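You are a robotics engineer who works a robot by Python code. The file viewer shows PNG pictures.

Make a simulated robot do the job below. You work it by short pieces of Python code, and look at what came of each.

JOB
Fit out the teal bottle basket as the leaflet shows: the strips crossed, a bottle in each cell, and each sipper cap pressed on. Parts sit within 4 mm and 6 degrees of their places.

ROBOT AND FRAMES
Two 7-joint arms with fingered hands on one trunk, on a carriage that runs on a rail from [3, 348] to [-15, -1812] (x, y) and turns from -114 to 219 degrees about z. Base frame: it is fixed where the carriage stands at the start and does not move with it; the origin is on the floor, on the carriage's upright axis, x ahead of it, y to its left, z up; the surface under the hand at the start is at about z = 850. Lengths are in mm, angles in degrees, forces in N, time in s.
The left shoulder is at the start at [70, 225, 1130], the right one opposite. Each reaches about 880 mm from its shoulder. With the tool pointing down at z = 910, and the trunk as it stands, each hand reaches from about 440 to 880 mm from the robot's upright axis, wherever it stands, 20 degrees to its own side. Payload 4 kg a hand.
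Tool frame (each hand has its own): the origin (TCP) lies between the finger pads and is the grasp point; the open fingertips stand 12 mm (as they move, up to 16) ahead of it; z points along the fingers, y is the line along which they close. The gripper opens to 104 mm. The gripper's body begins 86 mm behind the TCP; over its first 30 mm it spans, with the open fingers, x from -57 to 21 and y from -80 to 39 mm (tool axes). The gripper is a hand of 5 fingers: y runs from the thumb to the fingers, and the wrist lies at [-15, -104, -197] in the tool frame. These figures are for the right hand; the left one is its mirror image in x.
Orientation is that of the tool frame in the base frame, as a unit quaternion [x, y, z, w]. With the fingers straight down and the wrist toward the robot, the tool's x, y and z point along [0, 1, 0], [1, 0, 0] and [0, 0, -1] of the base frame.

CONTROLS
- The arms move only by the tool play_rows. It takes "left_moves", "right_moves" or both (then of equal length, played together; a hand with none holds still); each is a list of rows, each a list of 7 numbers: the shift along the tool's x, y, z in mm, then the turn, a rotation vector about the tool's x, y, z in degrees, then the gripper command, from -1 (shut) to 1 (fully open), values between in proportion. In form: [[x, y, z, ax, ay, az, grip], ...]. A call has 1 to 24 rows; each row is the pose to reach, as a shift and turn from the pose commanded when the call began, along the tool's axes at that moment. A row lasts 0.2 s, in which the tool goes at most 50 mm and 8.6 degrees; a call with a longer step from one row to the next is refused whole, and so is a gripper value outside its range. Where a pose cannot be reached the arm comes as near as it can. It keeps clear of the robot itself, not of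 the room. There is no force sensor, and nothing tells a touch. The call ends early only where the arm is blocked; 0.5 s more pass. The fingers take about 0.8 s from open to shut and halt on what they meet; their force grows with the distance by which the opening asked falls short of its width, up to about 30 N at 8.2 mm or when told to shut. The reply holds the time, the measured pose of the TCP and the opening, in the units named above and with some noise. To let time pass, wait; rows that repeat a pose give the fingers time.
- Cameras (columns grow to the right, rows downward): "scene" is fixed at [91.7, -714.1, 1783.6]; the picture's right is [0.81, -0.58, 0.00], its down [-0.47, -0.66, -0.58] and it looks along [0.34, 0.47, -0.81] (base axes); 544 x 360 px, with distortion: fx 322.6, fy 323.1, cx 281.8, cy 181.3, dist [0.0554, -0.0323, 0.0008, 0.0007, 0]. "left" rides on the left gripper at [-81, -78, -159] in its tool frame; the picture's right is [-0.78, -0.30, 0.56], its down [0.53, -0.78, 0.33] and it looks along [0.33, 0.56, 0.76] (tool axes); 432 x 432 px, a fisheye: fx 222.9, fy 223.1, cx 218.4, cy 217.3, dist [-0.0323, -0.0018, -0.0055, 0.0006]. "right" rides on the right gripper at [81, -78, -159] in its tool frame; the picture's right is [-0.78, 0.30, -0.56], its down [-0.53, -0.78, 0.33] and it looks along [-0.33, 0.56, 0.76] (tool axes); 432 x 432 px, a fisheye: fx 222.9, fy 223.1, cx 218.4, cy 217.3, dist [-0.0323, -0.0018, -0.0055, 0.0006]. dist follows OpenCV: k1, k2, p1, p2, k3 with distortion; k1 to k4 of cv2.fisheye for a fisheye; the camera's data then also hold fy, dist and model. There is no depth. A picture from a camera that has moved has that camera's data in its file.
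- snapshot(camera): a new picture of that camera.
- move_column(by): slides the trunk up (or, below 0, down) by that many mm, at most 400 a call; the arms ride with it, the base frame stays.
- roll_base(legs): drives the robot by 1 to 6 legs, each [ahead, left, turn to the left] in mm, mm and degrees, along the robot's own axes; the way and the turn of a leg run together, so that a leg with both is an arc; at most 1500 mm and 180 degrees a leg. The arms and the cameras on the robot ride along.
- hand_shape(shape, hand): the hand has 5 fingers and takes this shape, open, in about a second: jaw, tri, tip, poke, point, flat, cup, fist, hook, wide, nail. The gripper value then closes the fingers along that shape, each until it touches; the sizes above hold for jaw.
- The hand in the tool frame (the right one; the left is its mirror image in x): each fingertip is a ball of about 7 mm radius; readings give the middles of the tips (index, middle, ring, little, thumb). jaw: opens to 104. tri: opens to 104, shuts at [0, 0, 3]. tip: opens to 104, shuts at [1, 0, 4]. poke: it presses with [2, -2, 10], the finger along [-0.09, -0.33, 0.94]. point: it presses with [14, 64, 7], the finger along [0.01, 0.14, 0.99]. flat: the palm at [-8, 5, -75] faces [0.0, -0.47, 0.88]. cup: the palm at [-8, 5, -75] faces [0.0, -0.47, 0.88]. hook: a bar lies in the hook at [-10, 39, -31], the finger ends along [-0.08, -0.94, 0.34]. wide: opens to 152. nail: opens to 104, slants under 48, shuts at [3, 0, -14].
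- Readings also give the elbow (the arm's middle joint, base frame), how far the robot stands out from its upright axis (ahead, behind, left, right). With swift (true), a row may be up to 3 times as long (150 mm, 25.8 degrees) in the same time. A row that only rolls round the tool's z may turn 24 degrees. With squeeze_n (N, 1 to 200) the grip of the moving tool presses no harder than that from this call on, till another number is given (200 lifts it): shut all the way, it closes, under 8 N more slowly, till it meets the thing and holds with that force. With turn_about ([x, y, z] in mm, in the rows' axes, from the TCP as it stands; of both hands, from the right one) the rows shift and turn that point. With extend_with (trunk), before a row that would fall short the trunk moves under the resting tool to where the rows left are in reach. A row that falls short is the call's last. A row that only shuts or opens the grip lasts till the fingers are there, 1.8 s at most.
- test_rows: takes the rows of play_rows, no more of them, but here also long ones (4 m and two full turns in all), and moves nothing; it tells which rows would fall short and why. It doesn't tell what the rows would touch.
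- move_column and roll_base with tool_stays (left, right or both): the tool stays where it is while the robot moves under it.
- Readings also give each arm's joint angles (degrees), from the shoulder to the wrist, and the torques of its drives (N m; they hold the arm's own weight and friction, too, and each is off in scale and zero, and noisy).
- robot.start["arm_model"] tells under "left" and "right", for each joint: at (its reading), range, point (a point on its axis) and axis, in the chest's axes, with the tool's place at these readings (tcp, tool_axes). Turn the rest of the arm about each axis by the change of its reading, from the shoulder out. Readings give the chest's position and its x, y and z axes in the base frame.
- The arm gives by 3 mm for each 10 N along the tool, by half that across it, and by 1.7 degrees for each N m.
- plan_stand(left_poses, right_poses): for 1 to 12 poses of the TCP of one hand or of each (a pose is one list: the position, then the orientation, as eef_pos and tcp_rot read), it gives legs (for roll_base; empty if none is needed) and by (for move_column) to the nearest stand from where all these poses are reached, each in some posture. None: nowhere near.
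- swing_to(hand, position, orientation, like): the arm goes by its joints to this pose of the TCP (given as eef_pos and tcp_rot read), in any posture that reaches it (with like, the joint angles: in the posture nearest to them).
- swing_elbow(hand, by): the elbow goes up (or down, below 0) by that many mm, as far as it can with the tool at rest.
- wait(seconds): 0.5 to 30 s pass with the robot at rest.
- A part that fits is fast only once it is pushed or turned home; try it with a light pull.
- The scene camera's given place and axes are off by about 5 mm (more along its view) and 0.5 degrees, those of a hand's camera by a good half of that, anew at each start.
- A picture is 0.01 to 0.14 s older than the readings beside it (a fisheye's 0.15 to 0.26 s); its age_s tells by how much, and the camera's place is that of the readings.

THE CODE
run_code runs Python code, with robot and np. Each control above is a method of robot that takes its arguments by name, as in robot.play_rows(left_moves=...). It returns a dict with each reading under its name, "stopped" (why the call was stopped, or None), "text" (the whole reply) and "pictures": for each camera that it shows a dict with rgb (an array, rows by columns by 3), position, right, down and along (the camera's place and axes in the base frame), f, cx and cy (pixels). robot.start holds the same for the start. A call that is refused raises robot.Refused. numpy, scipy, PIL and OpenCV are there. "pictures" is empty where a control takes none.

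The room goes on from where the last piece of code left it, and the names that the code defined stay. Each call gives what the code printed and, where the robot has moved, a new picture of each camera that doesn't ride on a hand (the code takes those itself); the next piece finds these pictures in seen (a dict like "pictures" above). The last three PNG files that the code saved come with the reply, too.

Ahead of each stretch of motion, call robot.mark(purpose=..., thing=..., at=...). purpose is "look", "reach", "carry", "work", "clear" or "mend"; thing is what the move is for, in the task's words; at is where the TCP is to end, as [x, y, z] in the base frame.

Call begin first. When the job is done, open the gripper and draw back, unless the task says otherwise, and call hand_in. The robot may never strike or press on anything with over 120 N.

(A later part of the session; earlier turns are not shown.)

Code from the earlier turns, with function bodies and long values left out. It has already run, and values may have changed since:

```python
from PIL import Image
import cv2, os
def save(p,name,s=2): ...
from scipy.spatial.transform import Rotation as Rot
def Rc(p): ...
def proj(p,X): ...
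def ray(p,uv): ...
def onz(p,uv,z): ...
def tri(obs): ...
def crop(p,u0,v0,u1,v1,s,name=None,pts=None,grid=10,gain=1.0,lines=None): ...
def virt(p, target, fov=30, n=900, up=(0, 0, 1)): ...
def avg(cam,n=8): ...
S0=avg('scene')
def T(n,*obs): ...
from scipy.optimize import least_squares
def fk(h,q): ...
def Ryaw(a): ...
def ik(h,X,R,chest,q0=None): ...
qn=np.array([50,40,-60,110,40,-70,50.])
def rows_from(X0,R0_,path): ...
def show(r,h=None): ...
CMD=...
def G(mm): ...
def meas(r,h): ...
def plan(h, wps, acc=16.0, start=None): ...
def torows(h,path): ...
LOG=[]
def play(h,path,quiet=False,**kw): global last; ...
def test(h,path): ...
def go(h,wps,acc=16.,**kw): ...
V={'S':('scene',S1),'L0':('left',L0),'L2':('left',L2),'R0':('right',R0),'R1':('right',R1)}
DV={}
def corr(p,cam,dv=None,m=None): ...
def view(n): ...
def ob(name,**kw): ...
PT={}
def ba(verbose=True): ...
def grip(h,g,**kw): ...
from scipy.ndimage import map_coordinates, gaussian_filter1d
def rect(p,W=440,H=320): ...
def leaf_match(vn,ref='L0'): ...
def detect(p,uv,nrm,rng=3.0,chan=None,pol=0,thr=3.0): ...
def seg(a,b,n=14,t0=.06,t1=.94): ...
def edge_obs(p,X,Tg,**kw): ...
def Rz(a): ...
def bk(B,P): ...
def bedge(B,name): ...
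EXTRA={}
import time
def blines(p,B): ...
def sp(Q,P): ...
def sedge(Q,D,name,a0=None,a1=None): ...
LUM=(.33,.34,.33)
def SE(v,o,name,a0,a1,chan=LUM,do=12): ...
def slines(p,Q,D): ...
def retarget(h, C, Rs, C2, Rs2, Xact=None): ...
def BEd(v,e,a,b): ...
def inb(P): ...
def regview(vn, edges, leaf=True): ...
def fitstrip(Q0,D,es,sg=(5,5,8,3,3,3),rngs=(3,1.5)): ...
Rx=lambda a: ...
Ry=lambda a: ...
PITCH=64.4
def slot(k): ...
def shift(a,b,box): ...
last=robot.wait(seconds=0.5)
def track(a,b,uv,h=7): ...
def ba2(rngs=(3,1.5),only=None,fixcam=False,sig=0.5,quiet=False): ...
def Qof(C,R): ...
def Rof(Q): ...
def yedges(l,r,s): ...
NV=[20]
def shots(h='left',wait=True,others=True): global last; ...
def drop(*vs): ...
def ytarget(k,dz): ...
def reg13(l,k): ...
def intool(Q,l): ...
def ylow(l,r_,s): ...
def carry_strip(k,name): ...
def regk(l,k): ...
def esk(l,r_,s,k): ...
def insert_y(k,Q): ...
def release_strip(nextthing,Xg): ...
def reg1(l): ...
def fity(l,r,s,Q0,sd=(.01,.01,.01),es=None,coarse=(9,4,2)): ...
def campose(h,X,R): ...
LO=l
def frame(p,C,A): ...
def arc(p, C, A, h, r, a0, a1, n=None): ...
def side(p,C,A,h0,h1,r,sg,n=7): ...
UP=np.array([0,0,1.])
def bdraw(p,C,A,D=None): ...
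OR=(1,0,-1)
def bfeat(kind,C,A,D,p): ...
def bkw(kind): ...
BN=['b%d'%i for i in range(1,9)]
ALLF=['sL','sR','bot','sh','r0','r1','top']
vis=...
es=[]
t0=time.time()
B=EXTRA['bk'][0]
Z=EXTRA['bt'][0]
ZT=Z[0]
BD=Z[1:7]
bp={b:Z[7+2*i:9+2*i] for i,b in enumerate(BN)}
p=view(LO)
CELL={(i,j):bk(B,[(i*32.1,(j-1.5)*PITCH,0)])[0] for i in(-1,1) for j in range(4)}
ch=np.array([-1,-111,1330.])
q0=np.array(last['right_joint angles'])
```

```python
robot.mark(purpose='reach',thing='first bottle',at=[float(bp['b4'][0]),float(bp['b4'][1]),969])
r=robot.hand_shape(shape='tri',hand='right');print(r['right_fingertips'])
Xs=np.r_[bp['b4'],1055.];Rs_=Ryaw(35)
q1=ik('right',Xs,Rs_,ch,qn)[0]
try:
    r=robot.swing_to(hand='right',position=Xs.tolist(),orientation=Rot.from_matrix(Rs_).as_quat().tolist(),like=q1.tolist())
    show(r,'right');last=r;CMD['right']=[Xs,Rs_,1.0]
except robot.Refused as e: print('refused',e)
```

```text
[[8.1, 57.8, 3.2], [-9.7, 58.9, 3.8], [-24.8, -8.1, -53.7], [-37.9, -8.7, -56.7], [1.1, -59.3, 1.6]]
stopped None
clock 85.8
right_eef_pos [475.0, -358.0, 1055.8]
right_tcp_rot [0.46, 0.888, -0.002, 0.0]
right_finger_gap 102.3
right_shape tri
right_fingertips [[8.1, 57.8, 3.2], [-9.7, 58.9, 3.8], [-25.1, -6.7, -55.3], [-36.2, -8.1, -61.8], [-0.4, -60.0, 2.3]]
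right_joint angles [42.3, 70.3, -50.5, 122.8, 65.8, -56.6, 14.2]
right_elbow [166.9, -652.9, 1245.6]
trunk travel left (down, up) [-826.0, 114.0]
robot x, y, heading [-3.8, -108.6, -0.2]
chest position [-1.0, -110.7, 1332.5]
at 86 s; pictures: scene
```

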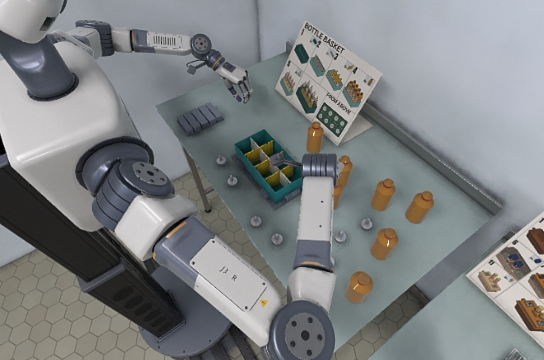

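```python
LOBS=dict(V[LO][1])
def shotsR(wait=True,left=True,scene=False):
    global last
    if wait: last=robot.wait(seconds=0.5)
    NV[0]+=1;k=NV[0];r='R%d'%k;V[r]=('right',avg('right',3));l=s=None
    if left:
        l='L%d'%k;p=avg('left',3)
        for q in ['position','right','down','along']: p[q]=LOBS[q]
        V[l]=('left',p);DV[l]=DV[LO].copy()
    if scene: s='S%d'%k;V[s]=('scene',avg('scene',4))
    return r,l,s
r_,l,s=shotsR()
print(meas(last,'right')[0],last['left_eef_pos'],shift(LOBS,V[l][1],(265,100,375,225)))
p=view(r_);crop(p,0,0,432,432,3,'a.png',lines=sum([bdraw(p,np.r_[bp[b],ZT],UP)[:5] for b in BN[:5]],[])+blines(p,B),grid=0)
```

```text
[ 475.1 -358.1 1055.9] [540.2, 150.5, 977.0] ([-0.11999999731779099, 0.11999999731779099], 0.983)
at 86 s; pictures: scene, a.png
```

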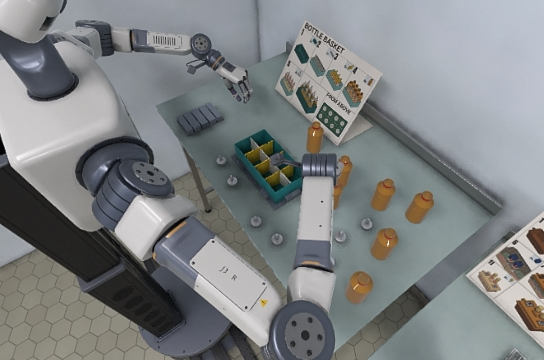

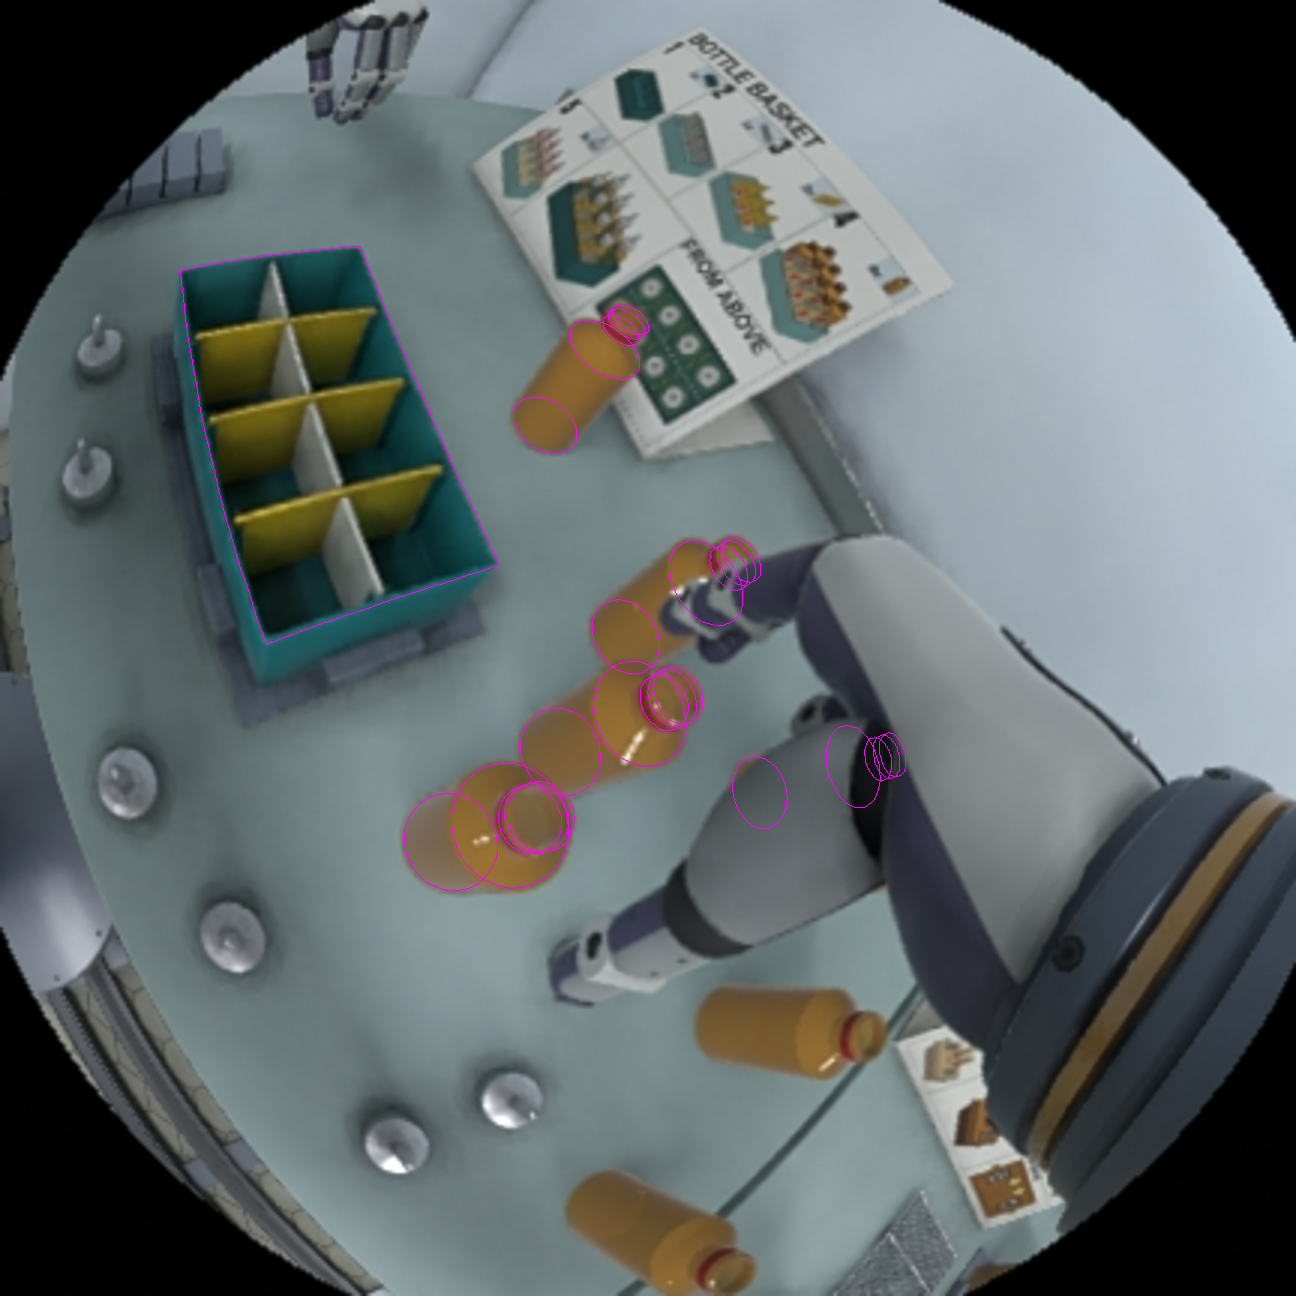

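```python
RC=r_;drop(l)
HG=117.  # TCP over the bottle's base
Xg=np.r_[bp['b4'],ZT+HG]
r=go('right',[dict(X=Xg+[0,0,30],g=G(48),v=25),dict(X=Xg,v=11)]);print(r['right_fingertips'])
p=avg('right',2)
r=grip('right',-1,squeeze_n=12);print(r['right_fingertips'])
p2=avg('right',2)
W=Image.new('RGB',(1400,700));W.paste(crop(p,130,180,270,320,5,grid=0),(0,0));W.paste(crop(p2,130,180,270,320,5,grid=0),(700,0));W.save('a.png')
crop(avg('left',2),260,10,350,100,8,'b.png',grid=0)
```

```text
right 6 rows t 87.9 at [ 474.5 -358.6  968.1] err [-0.9 -0.5 -0.9] rot [-0.15, 0.21, 0.23] gap 45.3 q [34, 67, -55, 117, 56, -47, 14] 
[[8.9, 29.2, 3.5], [-9.3, 29.0, 2.8], [-24.7, -6.5, -56.1], [-36.2, -8.1, -61.8], [-0.2, -29.2, 2.4]]
right 1 rows t 90.1 at [ 474.8 -358.4  968.3] err [-0.6 -0.3 -0.7] rot [-0.15, 0.21, 0.23] gap 0.0 q [34, 67, -55, 117, 56, -47, 14] 
[[7.7, 0.1, 2.9], [-9.0, 2.1, 2.7], [-25.7, -7.1, -57.6], [-35.7, -7.9, -65.0], [-1.0, -5.1, 2.3]]
at 91 s; pictures: scene, a.png, b.png
```

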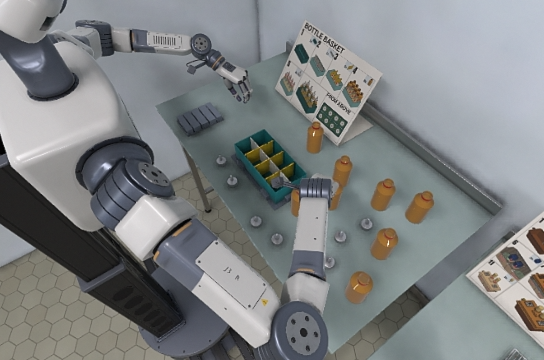

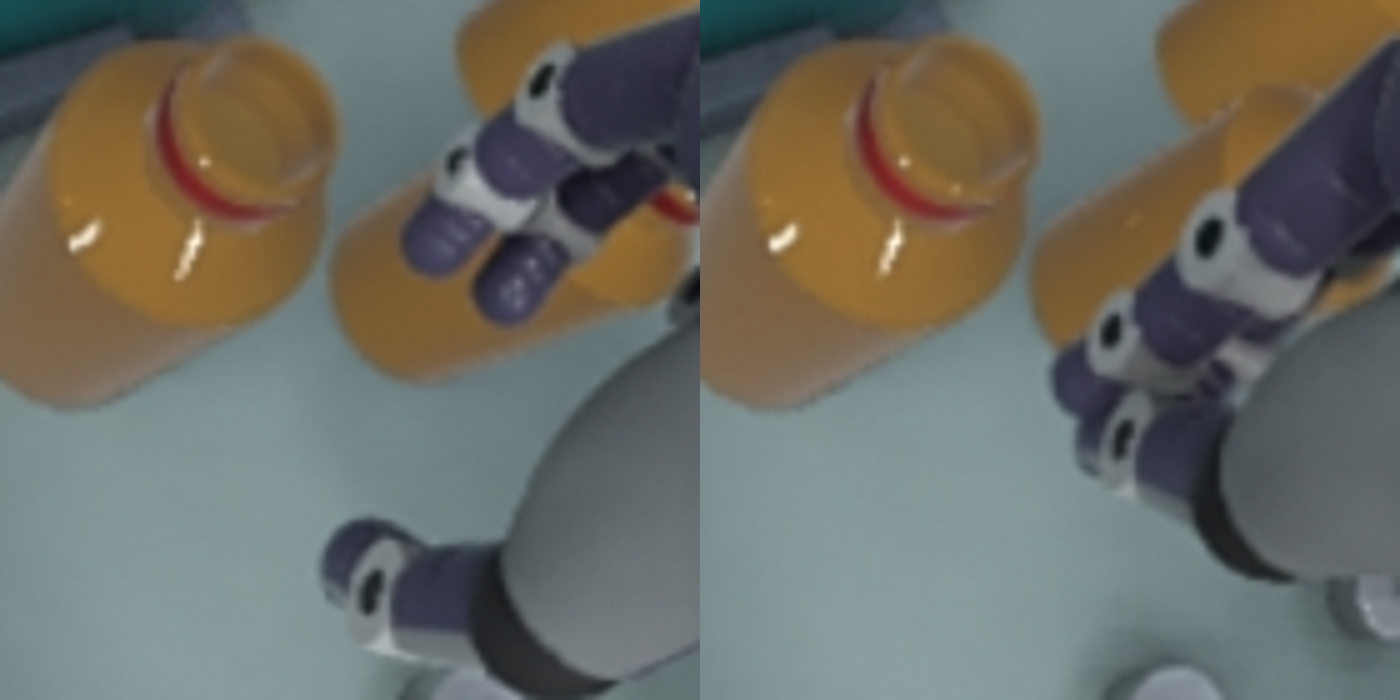

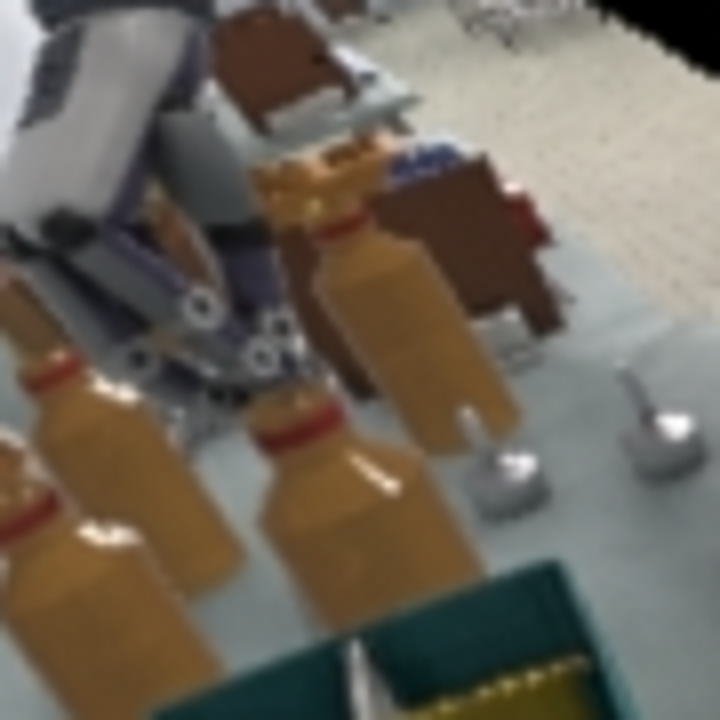

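```python
w=corr(p2,'right')
print(onz(w,(182,203),ZT+124),bp['b4'])
crop(w,0,0,432,432,3,'a.png',lines=sum([bdraw(w,np.r_[bp[b],ZT],UP)[:5] for b in BN[:5]],[])+blines(w,B),grid=0)
q=avg('scene',3);w=corr(q,'scene');crop(w,250,140,360,250,9,'b.png',lines=sum([bdraw(w,np.r_[bp[b],ZT],UP)[:5] for b in BN[:5]],[]),grid=0)
print(LOG[-2][4]['text'])
path=plan('right',[dict(X=Xg+[0,0,30],g=G(48),v=25),dict(X=Xg,v=11)],start=[Xs,Rs_,1.0])
print(np.round(rows_from(Xs,Rs_,path),2).tolist())
```

```text
[ 463.4 -303.   976. ] [ 475.4 -358.1]
clock: 87.9
left_eef_pos: [540.2, 150.3, 977.0]
left_tcp_rot: [0.959, 0.24, 0.036, 0.143]
left_finger_gap: 15.1
left_shape: tri
left_fingertips: [[-8.6, 14.2, 3.1], [7.9, 15.3, 4.1], [24.8, -6.8, -54.9], [36.2, -7.3, -62.0], [-0.1, -15.6, 2.4]]
left_joint angles: [41.1, 62.7, -58.2, 91.4, 117.0, -41.0, -64.2]
left_joint torques: [13.68, 9.3, 6.58, 2.21, 0.65, 0.47, 0.08]
left_elbow: [188.5, 408.8, 1207.7]
right_eef_pos: [474.5, -358.6, 968.1]
right_tcp_rot: [0.46, 0.888, -0.002, -0.001]
right_finger_gap: 45.3
right_shape: tri
right_fingertips: [[8.9, 29.2, 3.5], [-9.3, 29.0, 2.8], [-24.7, -6.5, -56.1], [-36.2, -8.1, -61.8], [-0.2, -29.2, 2.4]]
right_joint angles: [33.6, 66.8, -54.7, 117.0, 55.9, -46.9, 13.8]
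right_joint torques: [6.71, 10.35, 5.79, 2.92, -0.21, 0.74, 0.0]
right_elbow: [163.1, -640.9, 1216.4]
right joints allow a turn about the tool's z of: [90.0, -190.0]
trunk travel left (down, up): [-826.0, 114.0]
robot x, y, heading: [-3.8, -108.6, -0.2]
stands out: [595.0, 228.0, 680.0, 1923.0]
chest position: [-1.1, -110.8, 1332.7]
chest axes: [[1.0, 0.0016, 0.0], [-0.0016, 1.0, 0.0001], [0.0, -0.0001, 1.0]]
[[0.0, 0.0, 14.83, 0.0, 0.0, 0.0, 0.71], [0.0, 0.0, 38.55, 0.0, 0.0, 0.0, 0.26], [0.0, 0.0, 56.1, 0.0, 0.0, 0.0, -0.08], [0.0, 0.0, 66.58, 0.0, 0.0, 0.0, -0.08], [0.0, 0.0, 77.06, 0.0, 0.0, 0.0, -0.08], [0.0, 0.0, 85.96, 0.0, 0.0, 0.0, -0.08]]
at 93 s; pictures: a.png, b.png
```

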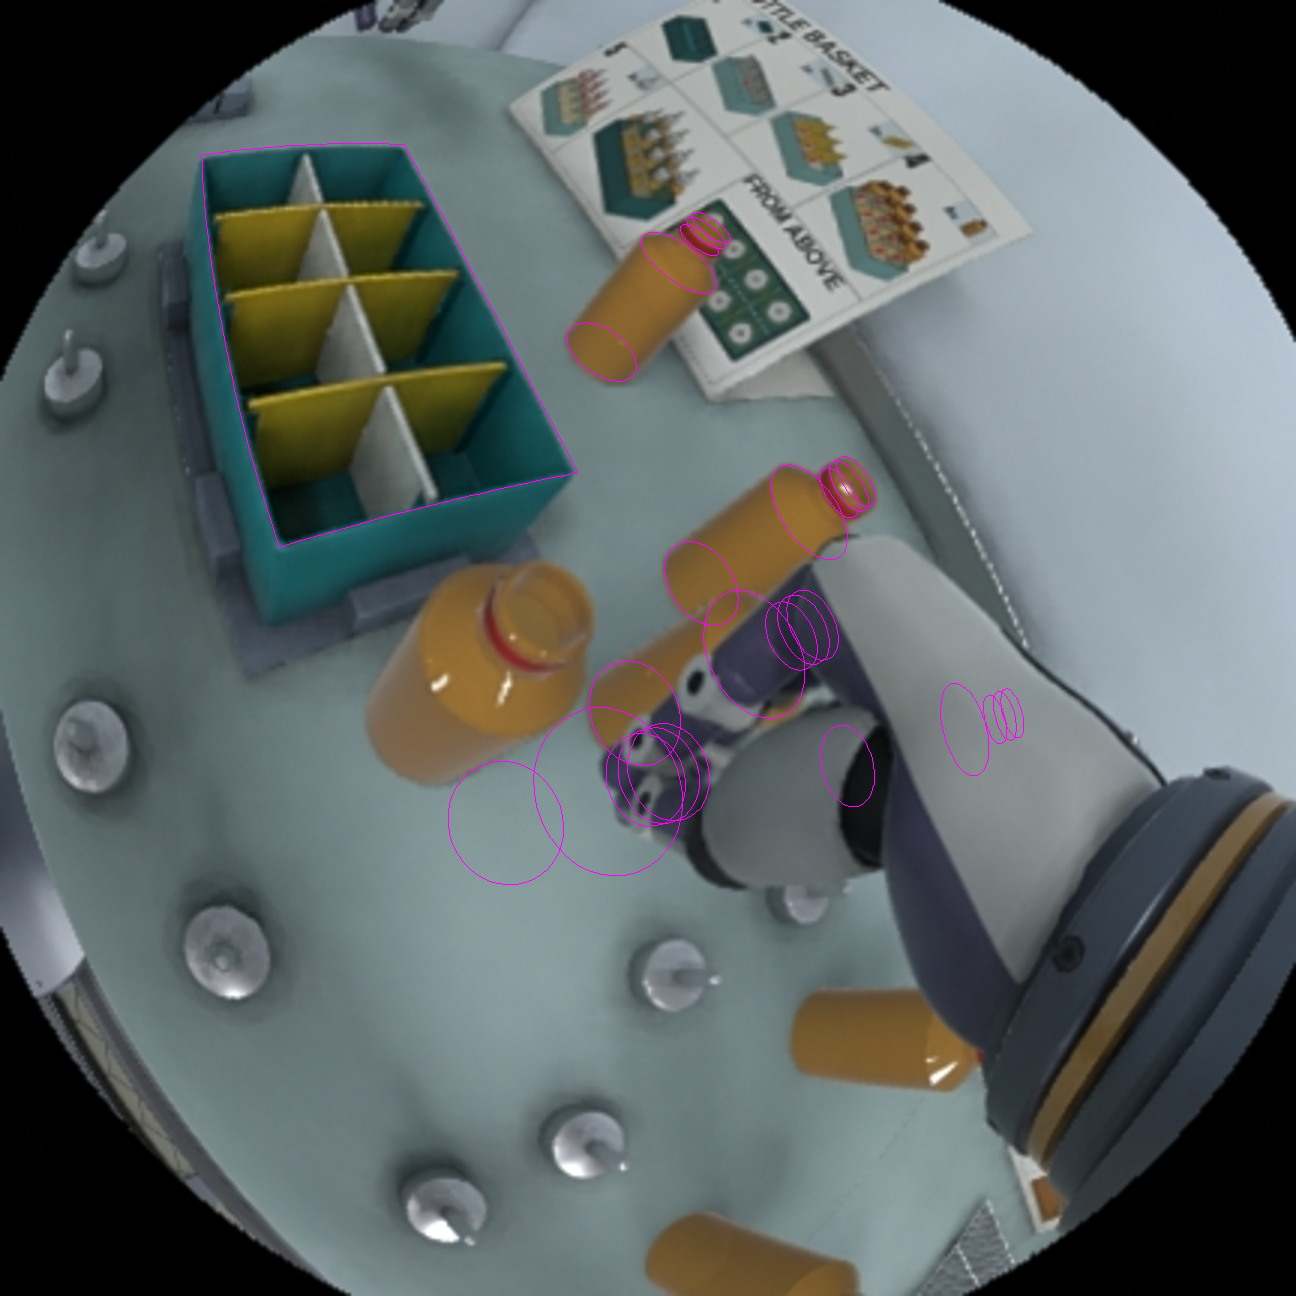

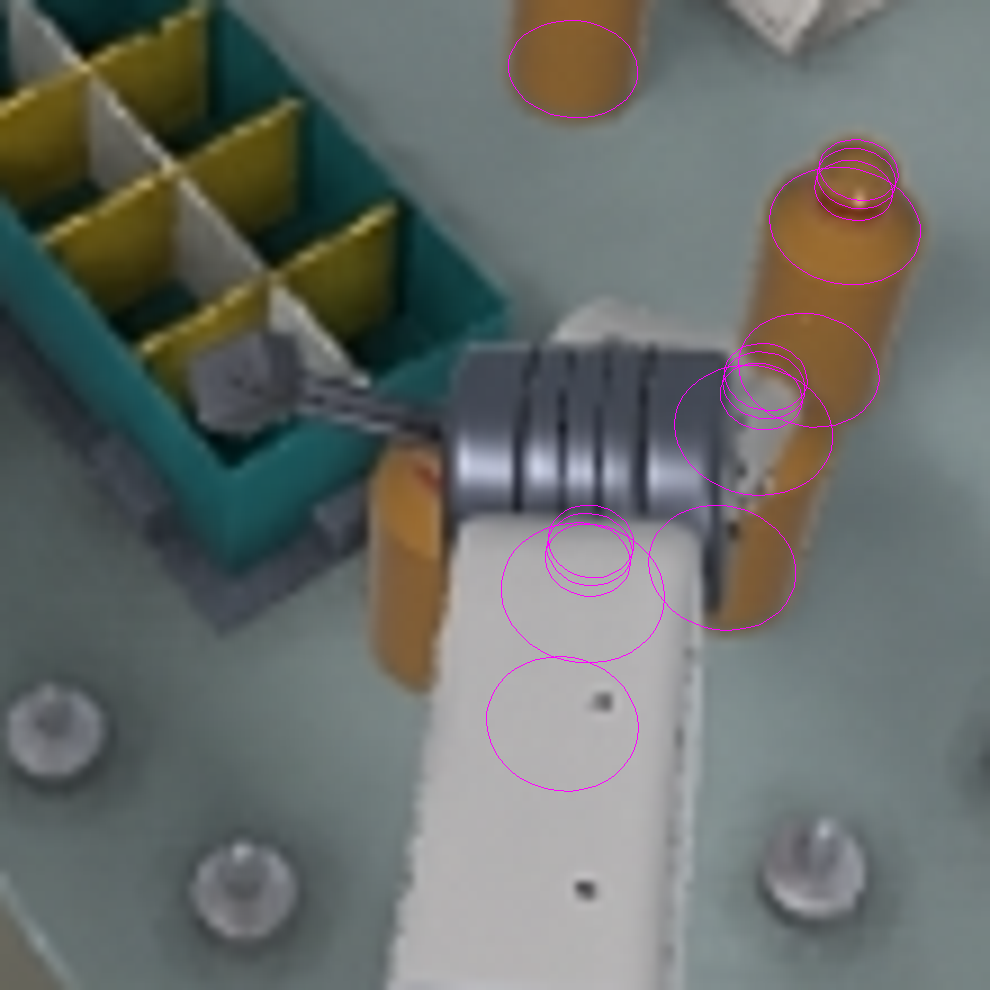

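```python
def axis_of(Z): 
    A=np.array([np.tan(np.radians(Z[3])),np.tan(np.radians(Z[4])),1.]);return A/np.linalg.norm(A)
def fitb(C0,spec,sg=(6,6,.01,.01,.01),t0=(0,0),rngs=(5,2.5,1.5),quiet=False):
    Z=np.r_[C0,t0].astype(float);es=[]
    for v in spec:
        for k in spec[v]: es.append((v,(lambda Z,p,k=k:bfeat(k,Z[:3],axis_of(Z),BD,p)),bkw(k)))
    EXTRA['tmp']=[Z,Z.copy(),np.array(sg,float),es];ba2(rngs=rngs,only=['tmp'],fixcam=True,quiet=quiet);return EXTRA.pop('tmp')[0]
r_,l,s=shotsR(wait=False)
Z=fitb([463.4,-303,ZT],{r_:['sL','sR','bot','sh','r0','r1','top']},sg=(6,6,.01,2,2))
Z=fitb([463.4,-303,ZT],{r_:['sL','sR','bot','sh','r0','r1','top']})
crop(view(r_),110,170,220,280,8,'a.png',lines=bdraw(view(r_),Z[:3],UP),grid=0)
print(shift(p,V[r_][1],(130,185,200,255)))
bp['b4']=Z[:2].copy();drop(r_,l)
```

```text
tmp [463.08, -303.11, 852.04, 0.35, 0.23] sd [0.33, 0.33, 0.01, 0.19, 0.21]
     R35:6/-0.6/0.4 R35:6/0.5/0.3 R35:7/0.2/0.2 R35:5/-0.5/0.5 R35:5/-0.2/0.1 R35:4/-0.2/0.2 R35:7/-0.8/0.1
tmp [463.66, -302.7, 852.04, 0.0, 0.0] sd [0.14, 0.15, 0.01, 0.01, 0.01]
     R35:7/-0.5/0.7 R35:6/0.5/0.3 R35:7/-0.2/0.1 R35:5/-0.4/0.5 R35:5/-0.0/0.1 R35:4/0.0/0.2 R35:7/-0.9/0.1
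([0.009999999776482582, 0.029999999329447746], 0.993)
at 96 s; pictures: a.png
```

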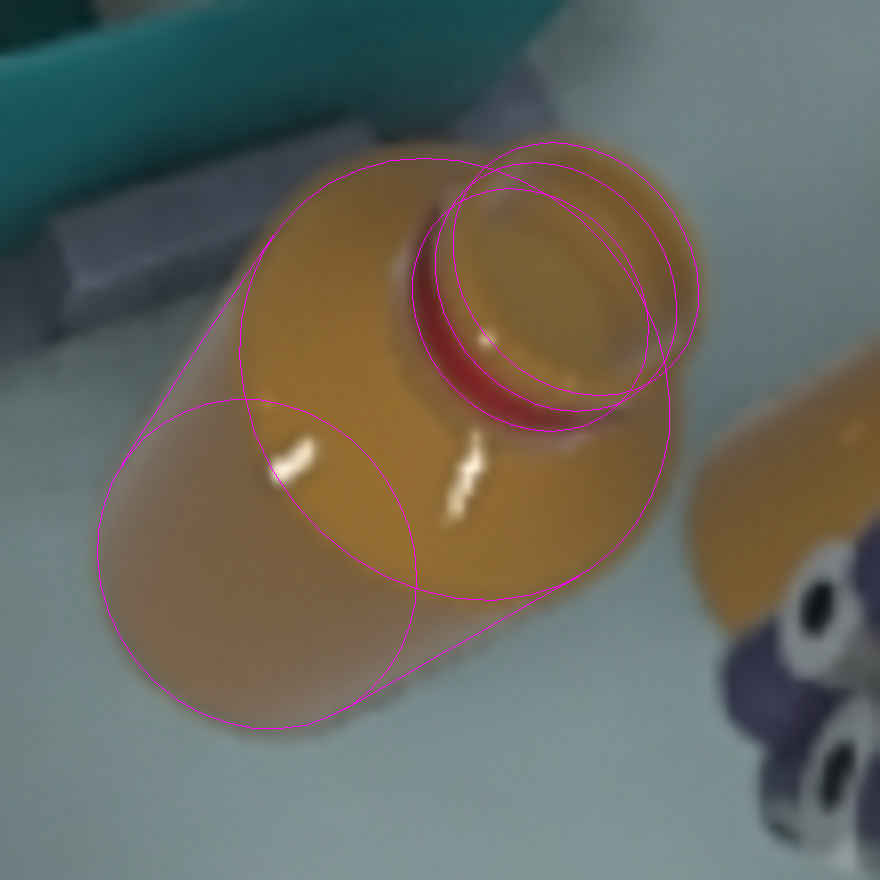

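```python
Xg=np.r_[bp['b4'],ZT+HG]
robot.mark(purpose='mend',thing='first bottle',at=Xg.tolist())
X=CMD['right'][0];CMD['right'][2]=G(52)
r=go('right',[dict(X=X+[0,0,36],v=20,b=14),dict(X=Xg+[0,0,36],v=22,b=8),dict(X=Xg,v=9)]);print(r['right_fingertips'])
r_,l,s=shotsR(wait=False)
Z=fitb(np.r_[bp['b4'],ZT],{r_:['sL','sR','bot','sh']},rngs=(3,1.5))
crop(view(r_),130,180,270,320,6,'a.png',lines=bdraw(view(r_),Z[:3],UP),grid=0)
```

```text
right 9 rows t 98.6 at [ 464.  -303.3  967.4] err [ 0.3 -0.6 -1.6] rot [-0.15, -0.05, 0.08] gap 52.2 q [34, 60, -56, 121, 46, -54, 23] 
[[7.2, 34.0, 3.8], [-9.6, 33.2, 4.5], [-24.8, -7.4, -55.2], [-36.2, -9.1, -62.2], [-0.2, -34.4, 3.1]]
tmp [463.63, -302.12, 852.04, 0.0, 0.0] sd [0.22, 0.2, 0.01, 0.01, 0.01]
     R36:4/-0.5/0.1 R36:6/0.3/0.5 R36:7/0.1/0.2 R36:4/0.0/0.2
at 99 s; pictures: scene, a.png
```

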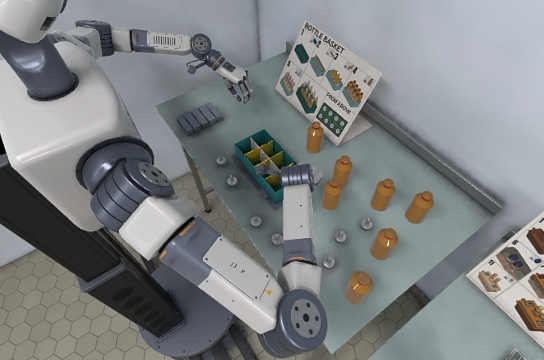

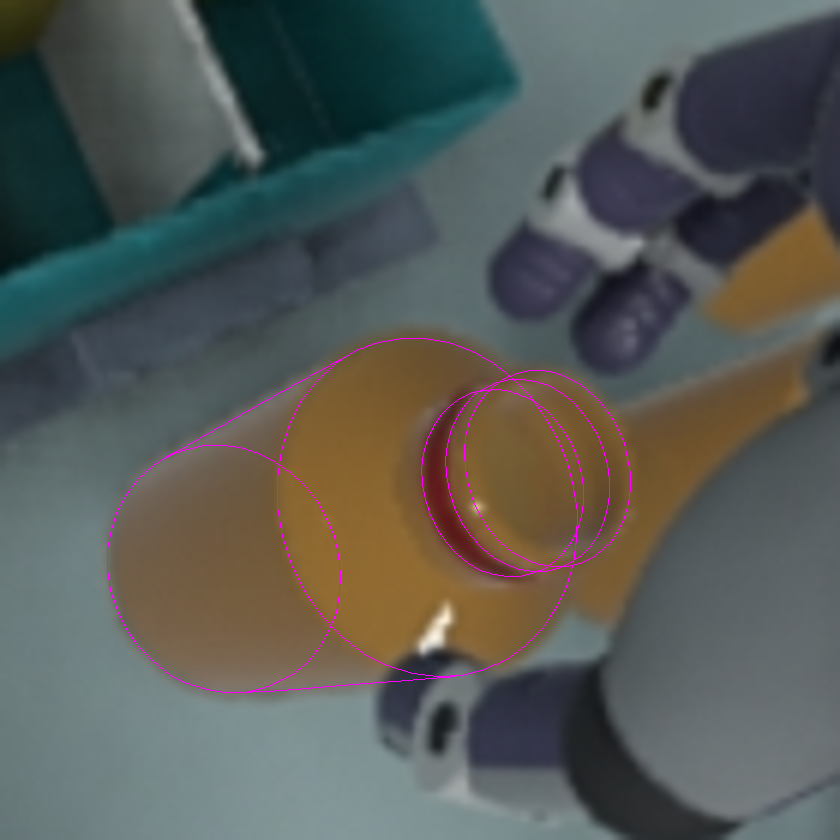

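```python
drop(r_,l)
r=grip('right',-1,squeeze_n=12);print(r['right_fingertips'])
r_,l,s=shotsR(wait=False)
Z=fitb(np.r_[bp['b4'],ZT],{r_:['sL','sR','bot','sh']},sg=(6,6,.5,3,3),rngs=(3,1.5))
crop(view(r_),130,180,270,320,6,'a.png',lines=bdraw(view(r_),Z[:3],axis_of(Z))[:2],grid=0)
crop(view(l),260,10,350,100,8,'b.png',grid=0)
```

```text
right 1 rows t 100.5 at [ 463.9 -303.1  967.7] err [ 0.2 -0.4 -1.3] rot [-0.2, 0.11, 0.23] gap 22.7 q [34, 60, -56, 121, 46, -54, 23] 
[[7.7, 17.2, 4.0], [-8.5, 18.0, 4.1], [-23.9, -7.5, -60.2], [-35.3, -7.5, -65.6], [-0.2, -19.7, 3.5]]
tmp [462.18, -302.43, 852.55, 0.23, -0.28] sd [0.38, 0.37, 0.65, 0.29, 0.34]
     R37:7/-0.4/0.3 R37:6/0.6/0.7 R37:7/0.1/0.2 R37:6/-0.1/0.8
at 101 s; pictures: scene, a.png, b.png
```

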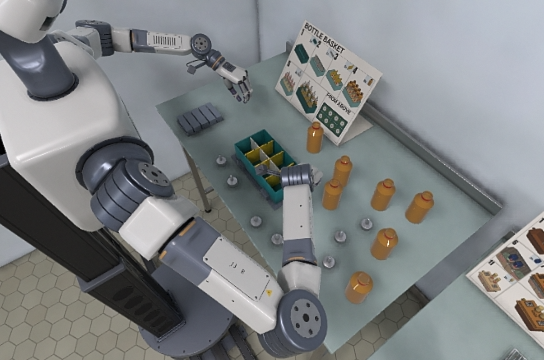

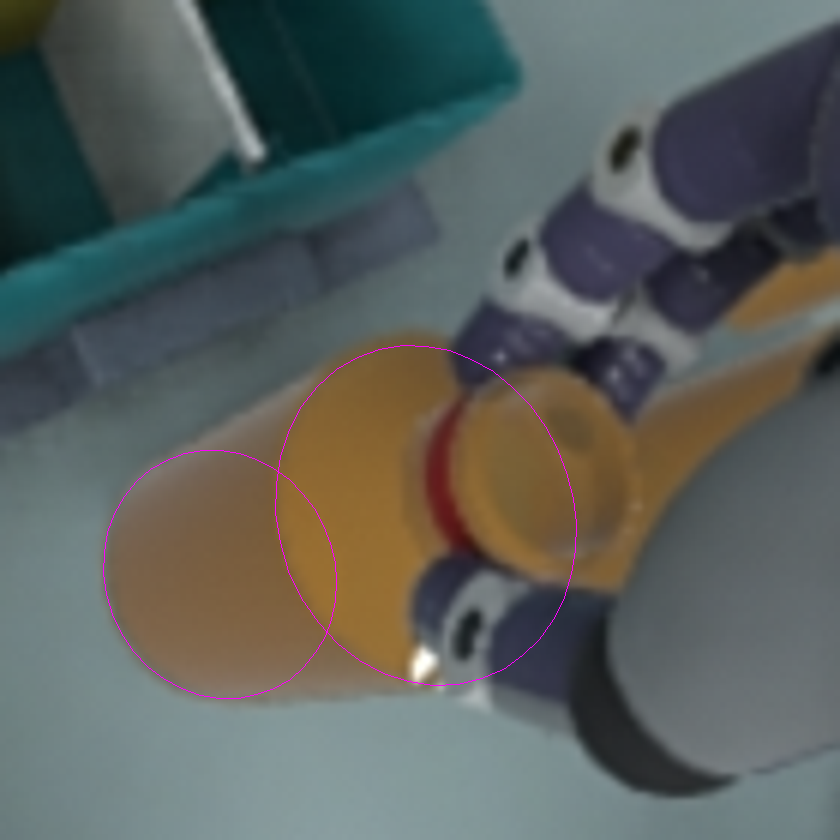

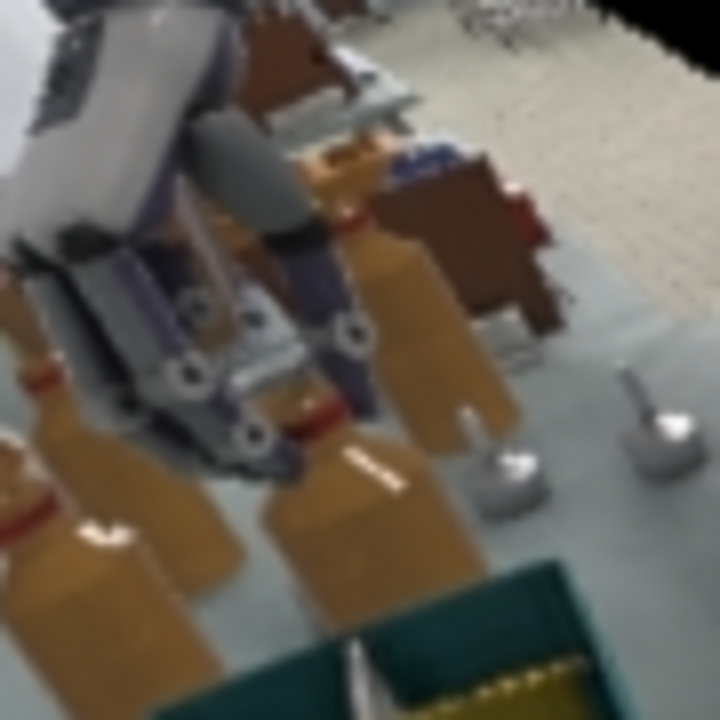

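```python
drop(r_,l)
CELL={(i,j):bk(B,[(i*32.3,(j-1.5)*PITCH,0)])[0] for i in(-1,1) for j in range(4)}
ZF=B[3]-68.4
c=(1,3);Xh=np.r_[CELL[c][:2],B[3]+10+HG]
robot.mark(purpose='carry',thing='first bottle',at=[float(Xh[0]),float(Xh[1]),float(ZF+HG)])
X=CMD['right'][0]
path=plan('right',[dict(X=X+[0,0,15],v=12),dict(X=np.r_[X[:2],1072],v=35,b=28),dict(X=Xh+[0,0,18],R=Ryaw(42),v=40,b=14),dict(X=Xh,v=12)],acc=9)
print(len(path),test('right',path));r=play('right',path);print(r['right_fingertips'])
r_,l,s=shotsR()
C0=meas(last,'right')[0]-[0,0,HG-1]
crop(view(r_),60,120,300,360,5,'a.png',gain=1.2,lines=bdraw(view(r_),C0,UP)[:2]+blines(view(r_),B),grid=0)
crop(view(l),200,40,380,220,6,'b.png',gain=1.2,lines=bdraw(view(l),C0,UP)[:2]+blines(view(l),B),grid=0)
```

```text
15 every row is in reach
right 15 rows t 104.0 at [ 511.7  -14.5 1051.8] err [ 0.7  0.1 -0.3] rot [-0.21, 0.09, -0.16] gap 20.2 q [57, 12, -67, 100, 39, -78, 33] 
[[7.7, 17.2, 4.0], [-7.4, 16.9, 4.4], [-25.0, -3.4, -65.3], [-37.2, -4.9, -71.3], [0.6, -20.3, 3.1]]
at 105 s; pictures: scene, a.png, b.png
```

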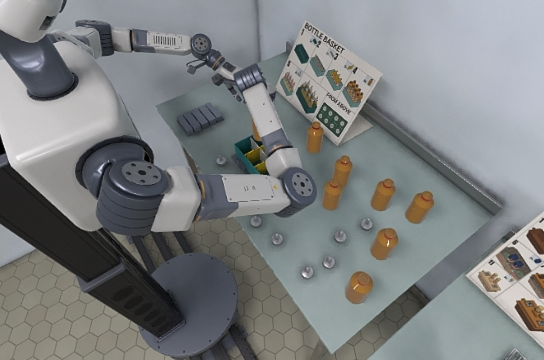

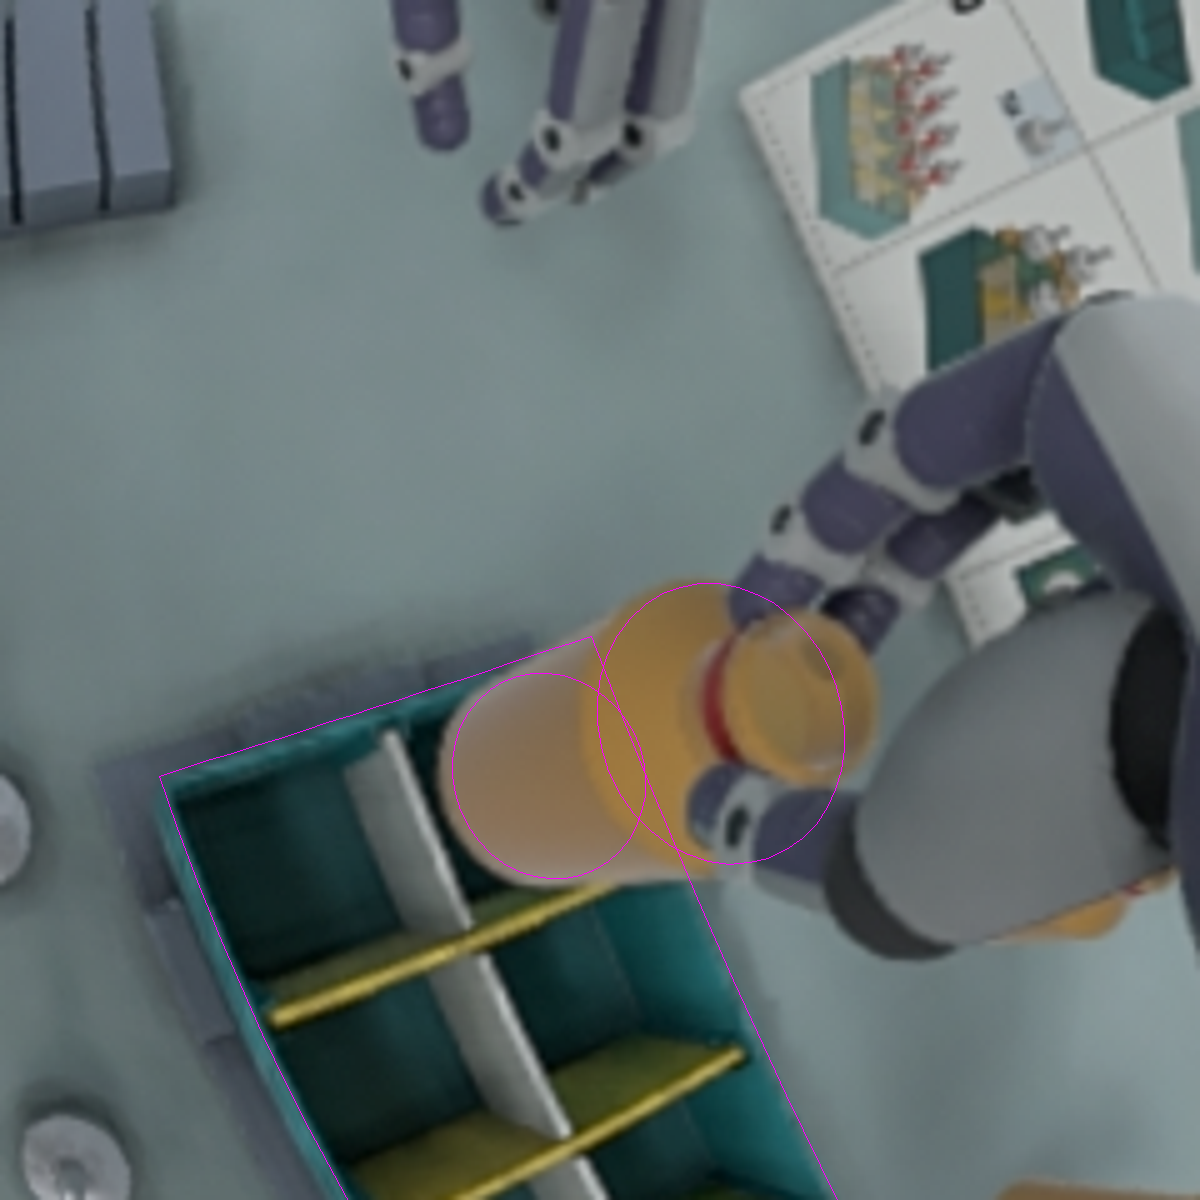

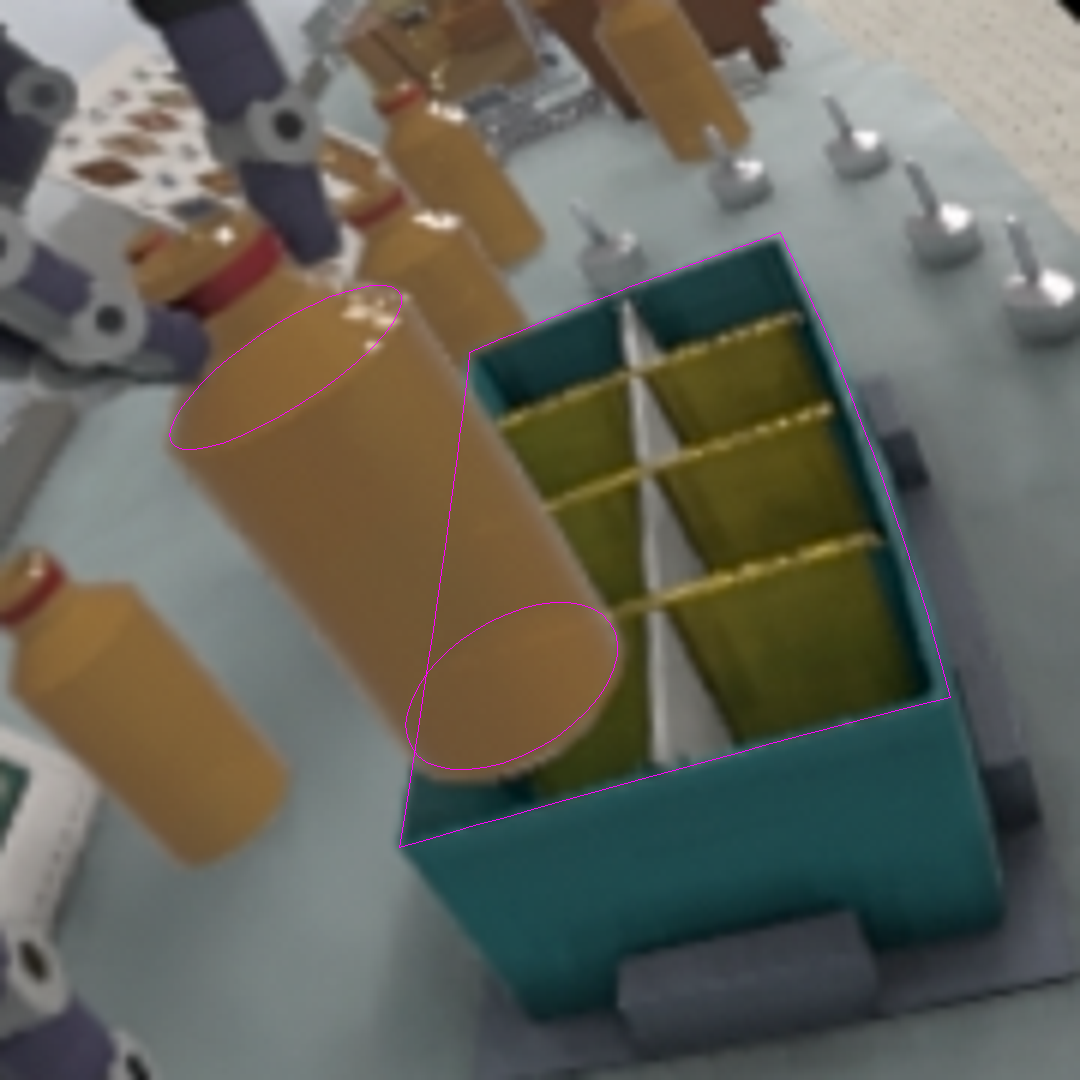

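```python
def ridge(p,uv,nrm,rng=3.0,chan=LUM):
    img=p['rgb'].astype(np.float32)@np.array(chan,np.float32);ts=np.arange(-rng-4,rng+4.01,0.25);tg_=np.c_[-nrm[:,1],nrm[:,0]]
    prof=sum(map_coordinates(img,[(Q:=uv[:,None,:]+ts[None,:,None]*nrm[:,None,:]+o*tg_[:,None,:])[...,1],Q[...,0]],order=1,mode='nearest') for o in(-1.5,0,1.5))/3
    m=-gaussian_filter1d(prof,6.0,axis=1,order=2)*16;m[:,:16]=-1e9;m[:,-16:]=-1e9
    k=m.argmax(1);i=np.arange(len(k));a,b,c=m[i,k-1],m[i,k],m[i,k+1];ok=(a>-1e8)&(c>-1e8)&(b>3)
    t=ts[k]+0.25*np.where(ok,0.5*(a-c)/np.minimum(a-2*b+c,-1e-6),0)
    ok&=np.hypot(uv[:,0]-p['cx'],uv[:,1]-p['cy'])<215
    return uv+t[:,None]*nrm,ok
HMR=np.zeros((432,432),np.uint8);cv2.fillPoly(HMR,[np.array([(432,240),(370,235),(325,195),(290,170),(265,172),(222,190),(196,230),(180,300),(230,325),(290,305),(310,345),(345,420),(432,432)])],1)
def visible(p,X,occ,hand=True):
    # not behind an upright cylinder (centre, z0, z1, r) or the hand
    o=p['position'];ok=np.ones(len(X),bool)
    t=np.linspace(0.0,0.97,60)[None,:,None];S=X[:,None,:]+(o-X)[:,None,:]*t
    for C,z0,z1,rr in occ: ok&=~((np.hypot(S[...,0]-C[0],S[...,1]-C[1])<rr)&(S[...,2]>z0)&(S[...,2]<z1)).any(1)
    if hand:
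        uv=np.clip(proj(p,X),0,431).astype(int);ok&=HMR[uv[:,1],uv[:,0]]==0
    return ok
PLACED={}
def occ_list(extra=()): return [(C,C[2]-3,C[2]+100,32) for C in list(PLACED.values())+list(extra)]+[(C,C[2]+100,C[2]+150,23) for C in list(PLACED.values())+list(extra)]
def regR(vn,extra=(),verbose=True):
    cam,p=V[vn];dv=np.zeros(6);occ=occ_list(extra)
    S_=[seg(*bk(B,[(a,k*PITCH,-3),(b,k*PITCH,-3)]),n=8,t0=0,t1=1) for k in(-1,0,1) for a,b in[(-52,-8),(8,52)]]
    S_+=[seg(*bk(B,[(0,(j-1.5)*PITCH-22,-3),(0,(j-1.5)*PITCH+22,-3)]),n=6,t0=0,t1=1) for j in range(4)]
    for rg in(3,1.5):
        w=corr(p,cam,dv);E=[]
        for X,Tg in S_:
            uv=proj(w,X);t=proj(w,X+Tg*.5)-uv;t/=np.linalg.norm(t,axis=1)[:,None];n_=np.c_[-t[:,1],t[:,0]]
            q,ok=ridge(w,uv,n_,rg);ok&=visible(w,X,occ);E.append((X[ok],q[ok],n_[ok]))
        for e in['top_F','in_N']:
            _,fn,kw=BEd(vn,e,.03,.97);X,Tg=fn(B,w);q,n_,ok=edge_obs(w,X,Tg,rng=rg,**kw);ok&=visible(w,X,occ)
            E.append((X[ok],q[ok],n_[ok]))
        def f(d):
            w=corr(p,cam,d);return np.concatenate([d/[.7,.7,.7,.08,.08,.08]]+[((proj(w,X)-q)*n_).sum(1)/1.0 for X,q,n_ in E if len(X)])
        dv=least_squares(f,dv,loss='soft_l1',f_scale=1.0).x
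    DV[vn]=dv;w=corr(p,cam,dv)
    if verbose: print(vn,'shift',(dv[:3]@Rc(p)).round(1),'rot',dv[3:].round(2).tolist(),[(len(X),round(float(((proj(w,X)-q)*n_).sum(1).mean()),1)) for X,q,n_ in E if len(X)])
regR(RC);regR(r_,[C0])
def fitb2(C0,spec,sg=(4,4,2,2,2,.01),t0=(0,0),R0b=28.2,rngs=((5,3),(1.5,1.2)),quiet=False,occ=()):
    Z=np.r_[C0,t0,R0b].astype(float);pm=Z.copy()
    for stage,rg in enumerate(rngs):
        es=[]
        for v in spec:
            for k in spec[v]:
                kw=bkw(k) if (stage==0 or k not in('sL','sR','bot')) else dict(chan=None,thr=3)
                w=view(v);X,_=bfeat(k,Z[:3],axis_of(Z),np.r_[Z[5],BD[1:]],w);m=visible(w,X,occ,hand=False) if len(occ) else np.ones(len(X),bool)
                if m.sum()<2: continue
                es.append((v,(lambda Z,p,k=k,m=m:tuple(a[m] for a in bfeat(k,Z[:3],axis_of(Z),np.r_[Z[5],BD[1:]],p))),kw))
        EXTRA['tmp']=[Z,pm,np.array(sg,float),es];ba2(rngs=rg,only=['tmp'],fixcam=True,quiet=quiet or stage==0);Z=EXTRA.pop('tmp')[0]
    return Z
Z=fitb2(C0,{r_:['sL','sR','bot','sh'],l:['sL','sR','bot','r0','r1']},sg=(4,4,2,2,2,1))
print('bottom off',Z[:2]-CELL[c][:2],'over rim',Z[2]-B[3],'tcp',meas(last,'right')[0]-Z[:3])
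crop(view(r_),130,200,260,320,8,'a.png',gain=1.2,lines=bdraw(view(r_),Z[:3],axis_of(Z),np.r_[Z[5],BD[1:]]),grid=0)
crop(view(l),210,60,330,190,8,'b.png',gain=1.2,lines=bdraw(view(l),Z[:3],axis_of(Z),np.r_[Z[5],BD[1:]]),grid=0)
```

```text
R34 shift [ 0.7 -0.9  0.3] rot [-0.01, 0.05, -0.0] [(8, 0.2), (8, 0.2), (8, 0.1), (8, 0.2), (8, -0.1), (8, -0.4), (6, 0.2), (6, 0.1), (6, 0.0), (6, -0.0), (17, -0.0), (18, 0.1)]
R38 shift [ 0.7  1.2 -0. ] rot [0.12, 0.0, -0.01] [(8, -0.2), (8, -0.1), (8, -0.0), (8, 0.2), (8, 0.0), (4, -0.4), (6, 0.2), (6, 0.2), (6, 0.0), (6, 0.0), (11, 0.1), (18, 0.0)]
tmp [510.75, -12.69, 935.01, 0.24, -0.39, 28.9] sd [0.32, 0.32, 0.21, 0.23, 0.29, 0.14]
     R38:6/-0.2/0.4 R38:6/0.1/0.2 R38:7/-0.2/0.2 R38:4/-0.1/0.1 L38:7/0.5/0.1 L38:6/-0.3/0.4 L38:7/-0.0/0.5 L38:5/0.2/0.2 L38:5/0.0/0.1
bottom off [-0.2  2. ] over rim 9.90601970354794 tcp [  1.   -2.  116.8]
at 105 s; pictures: a.png, b.png
```

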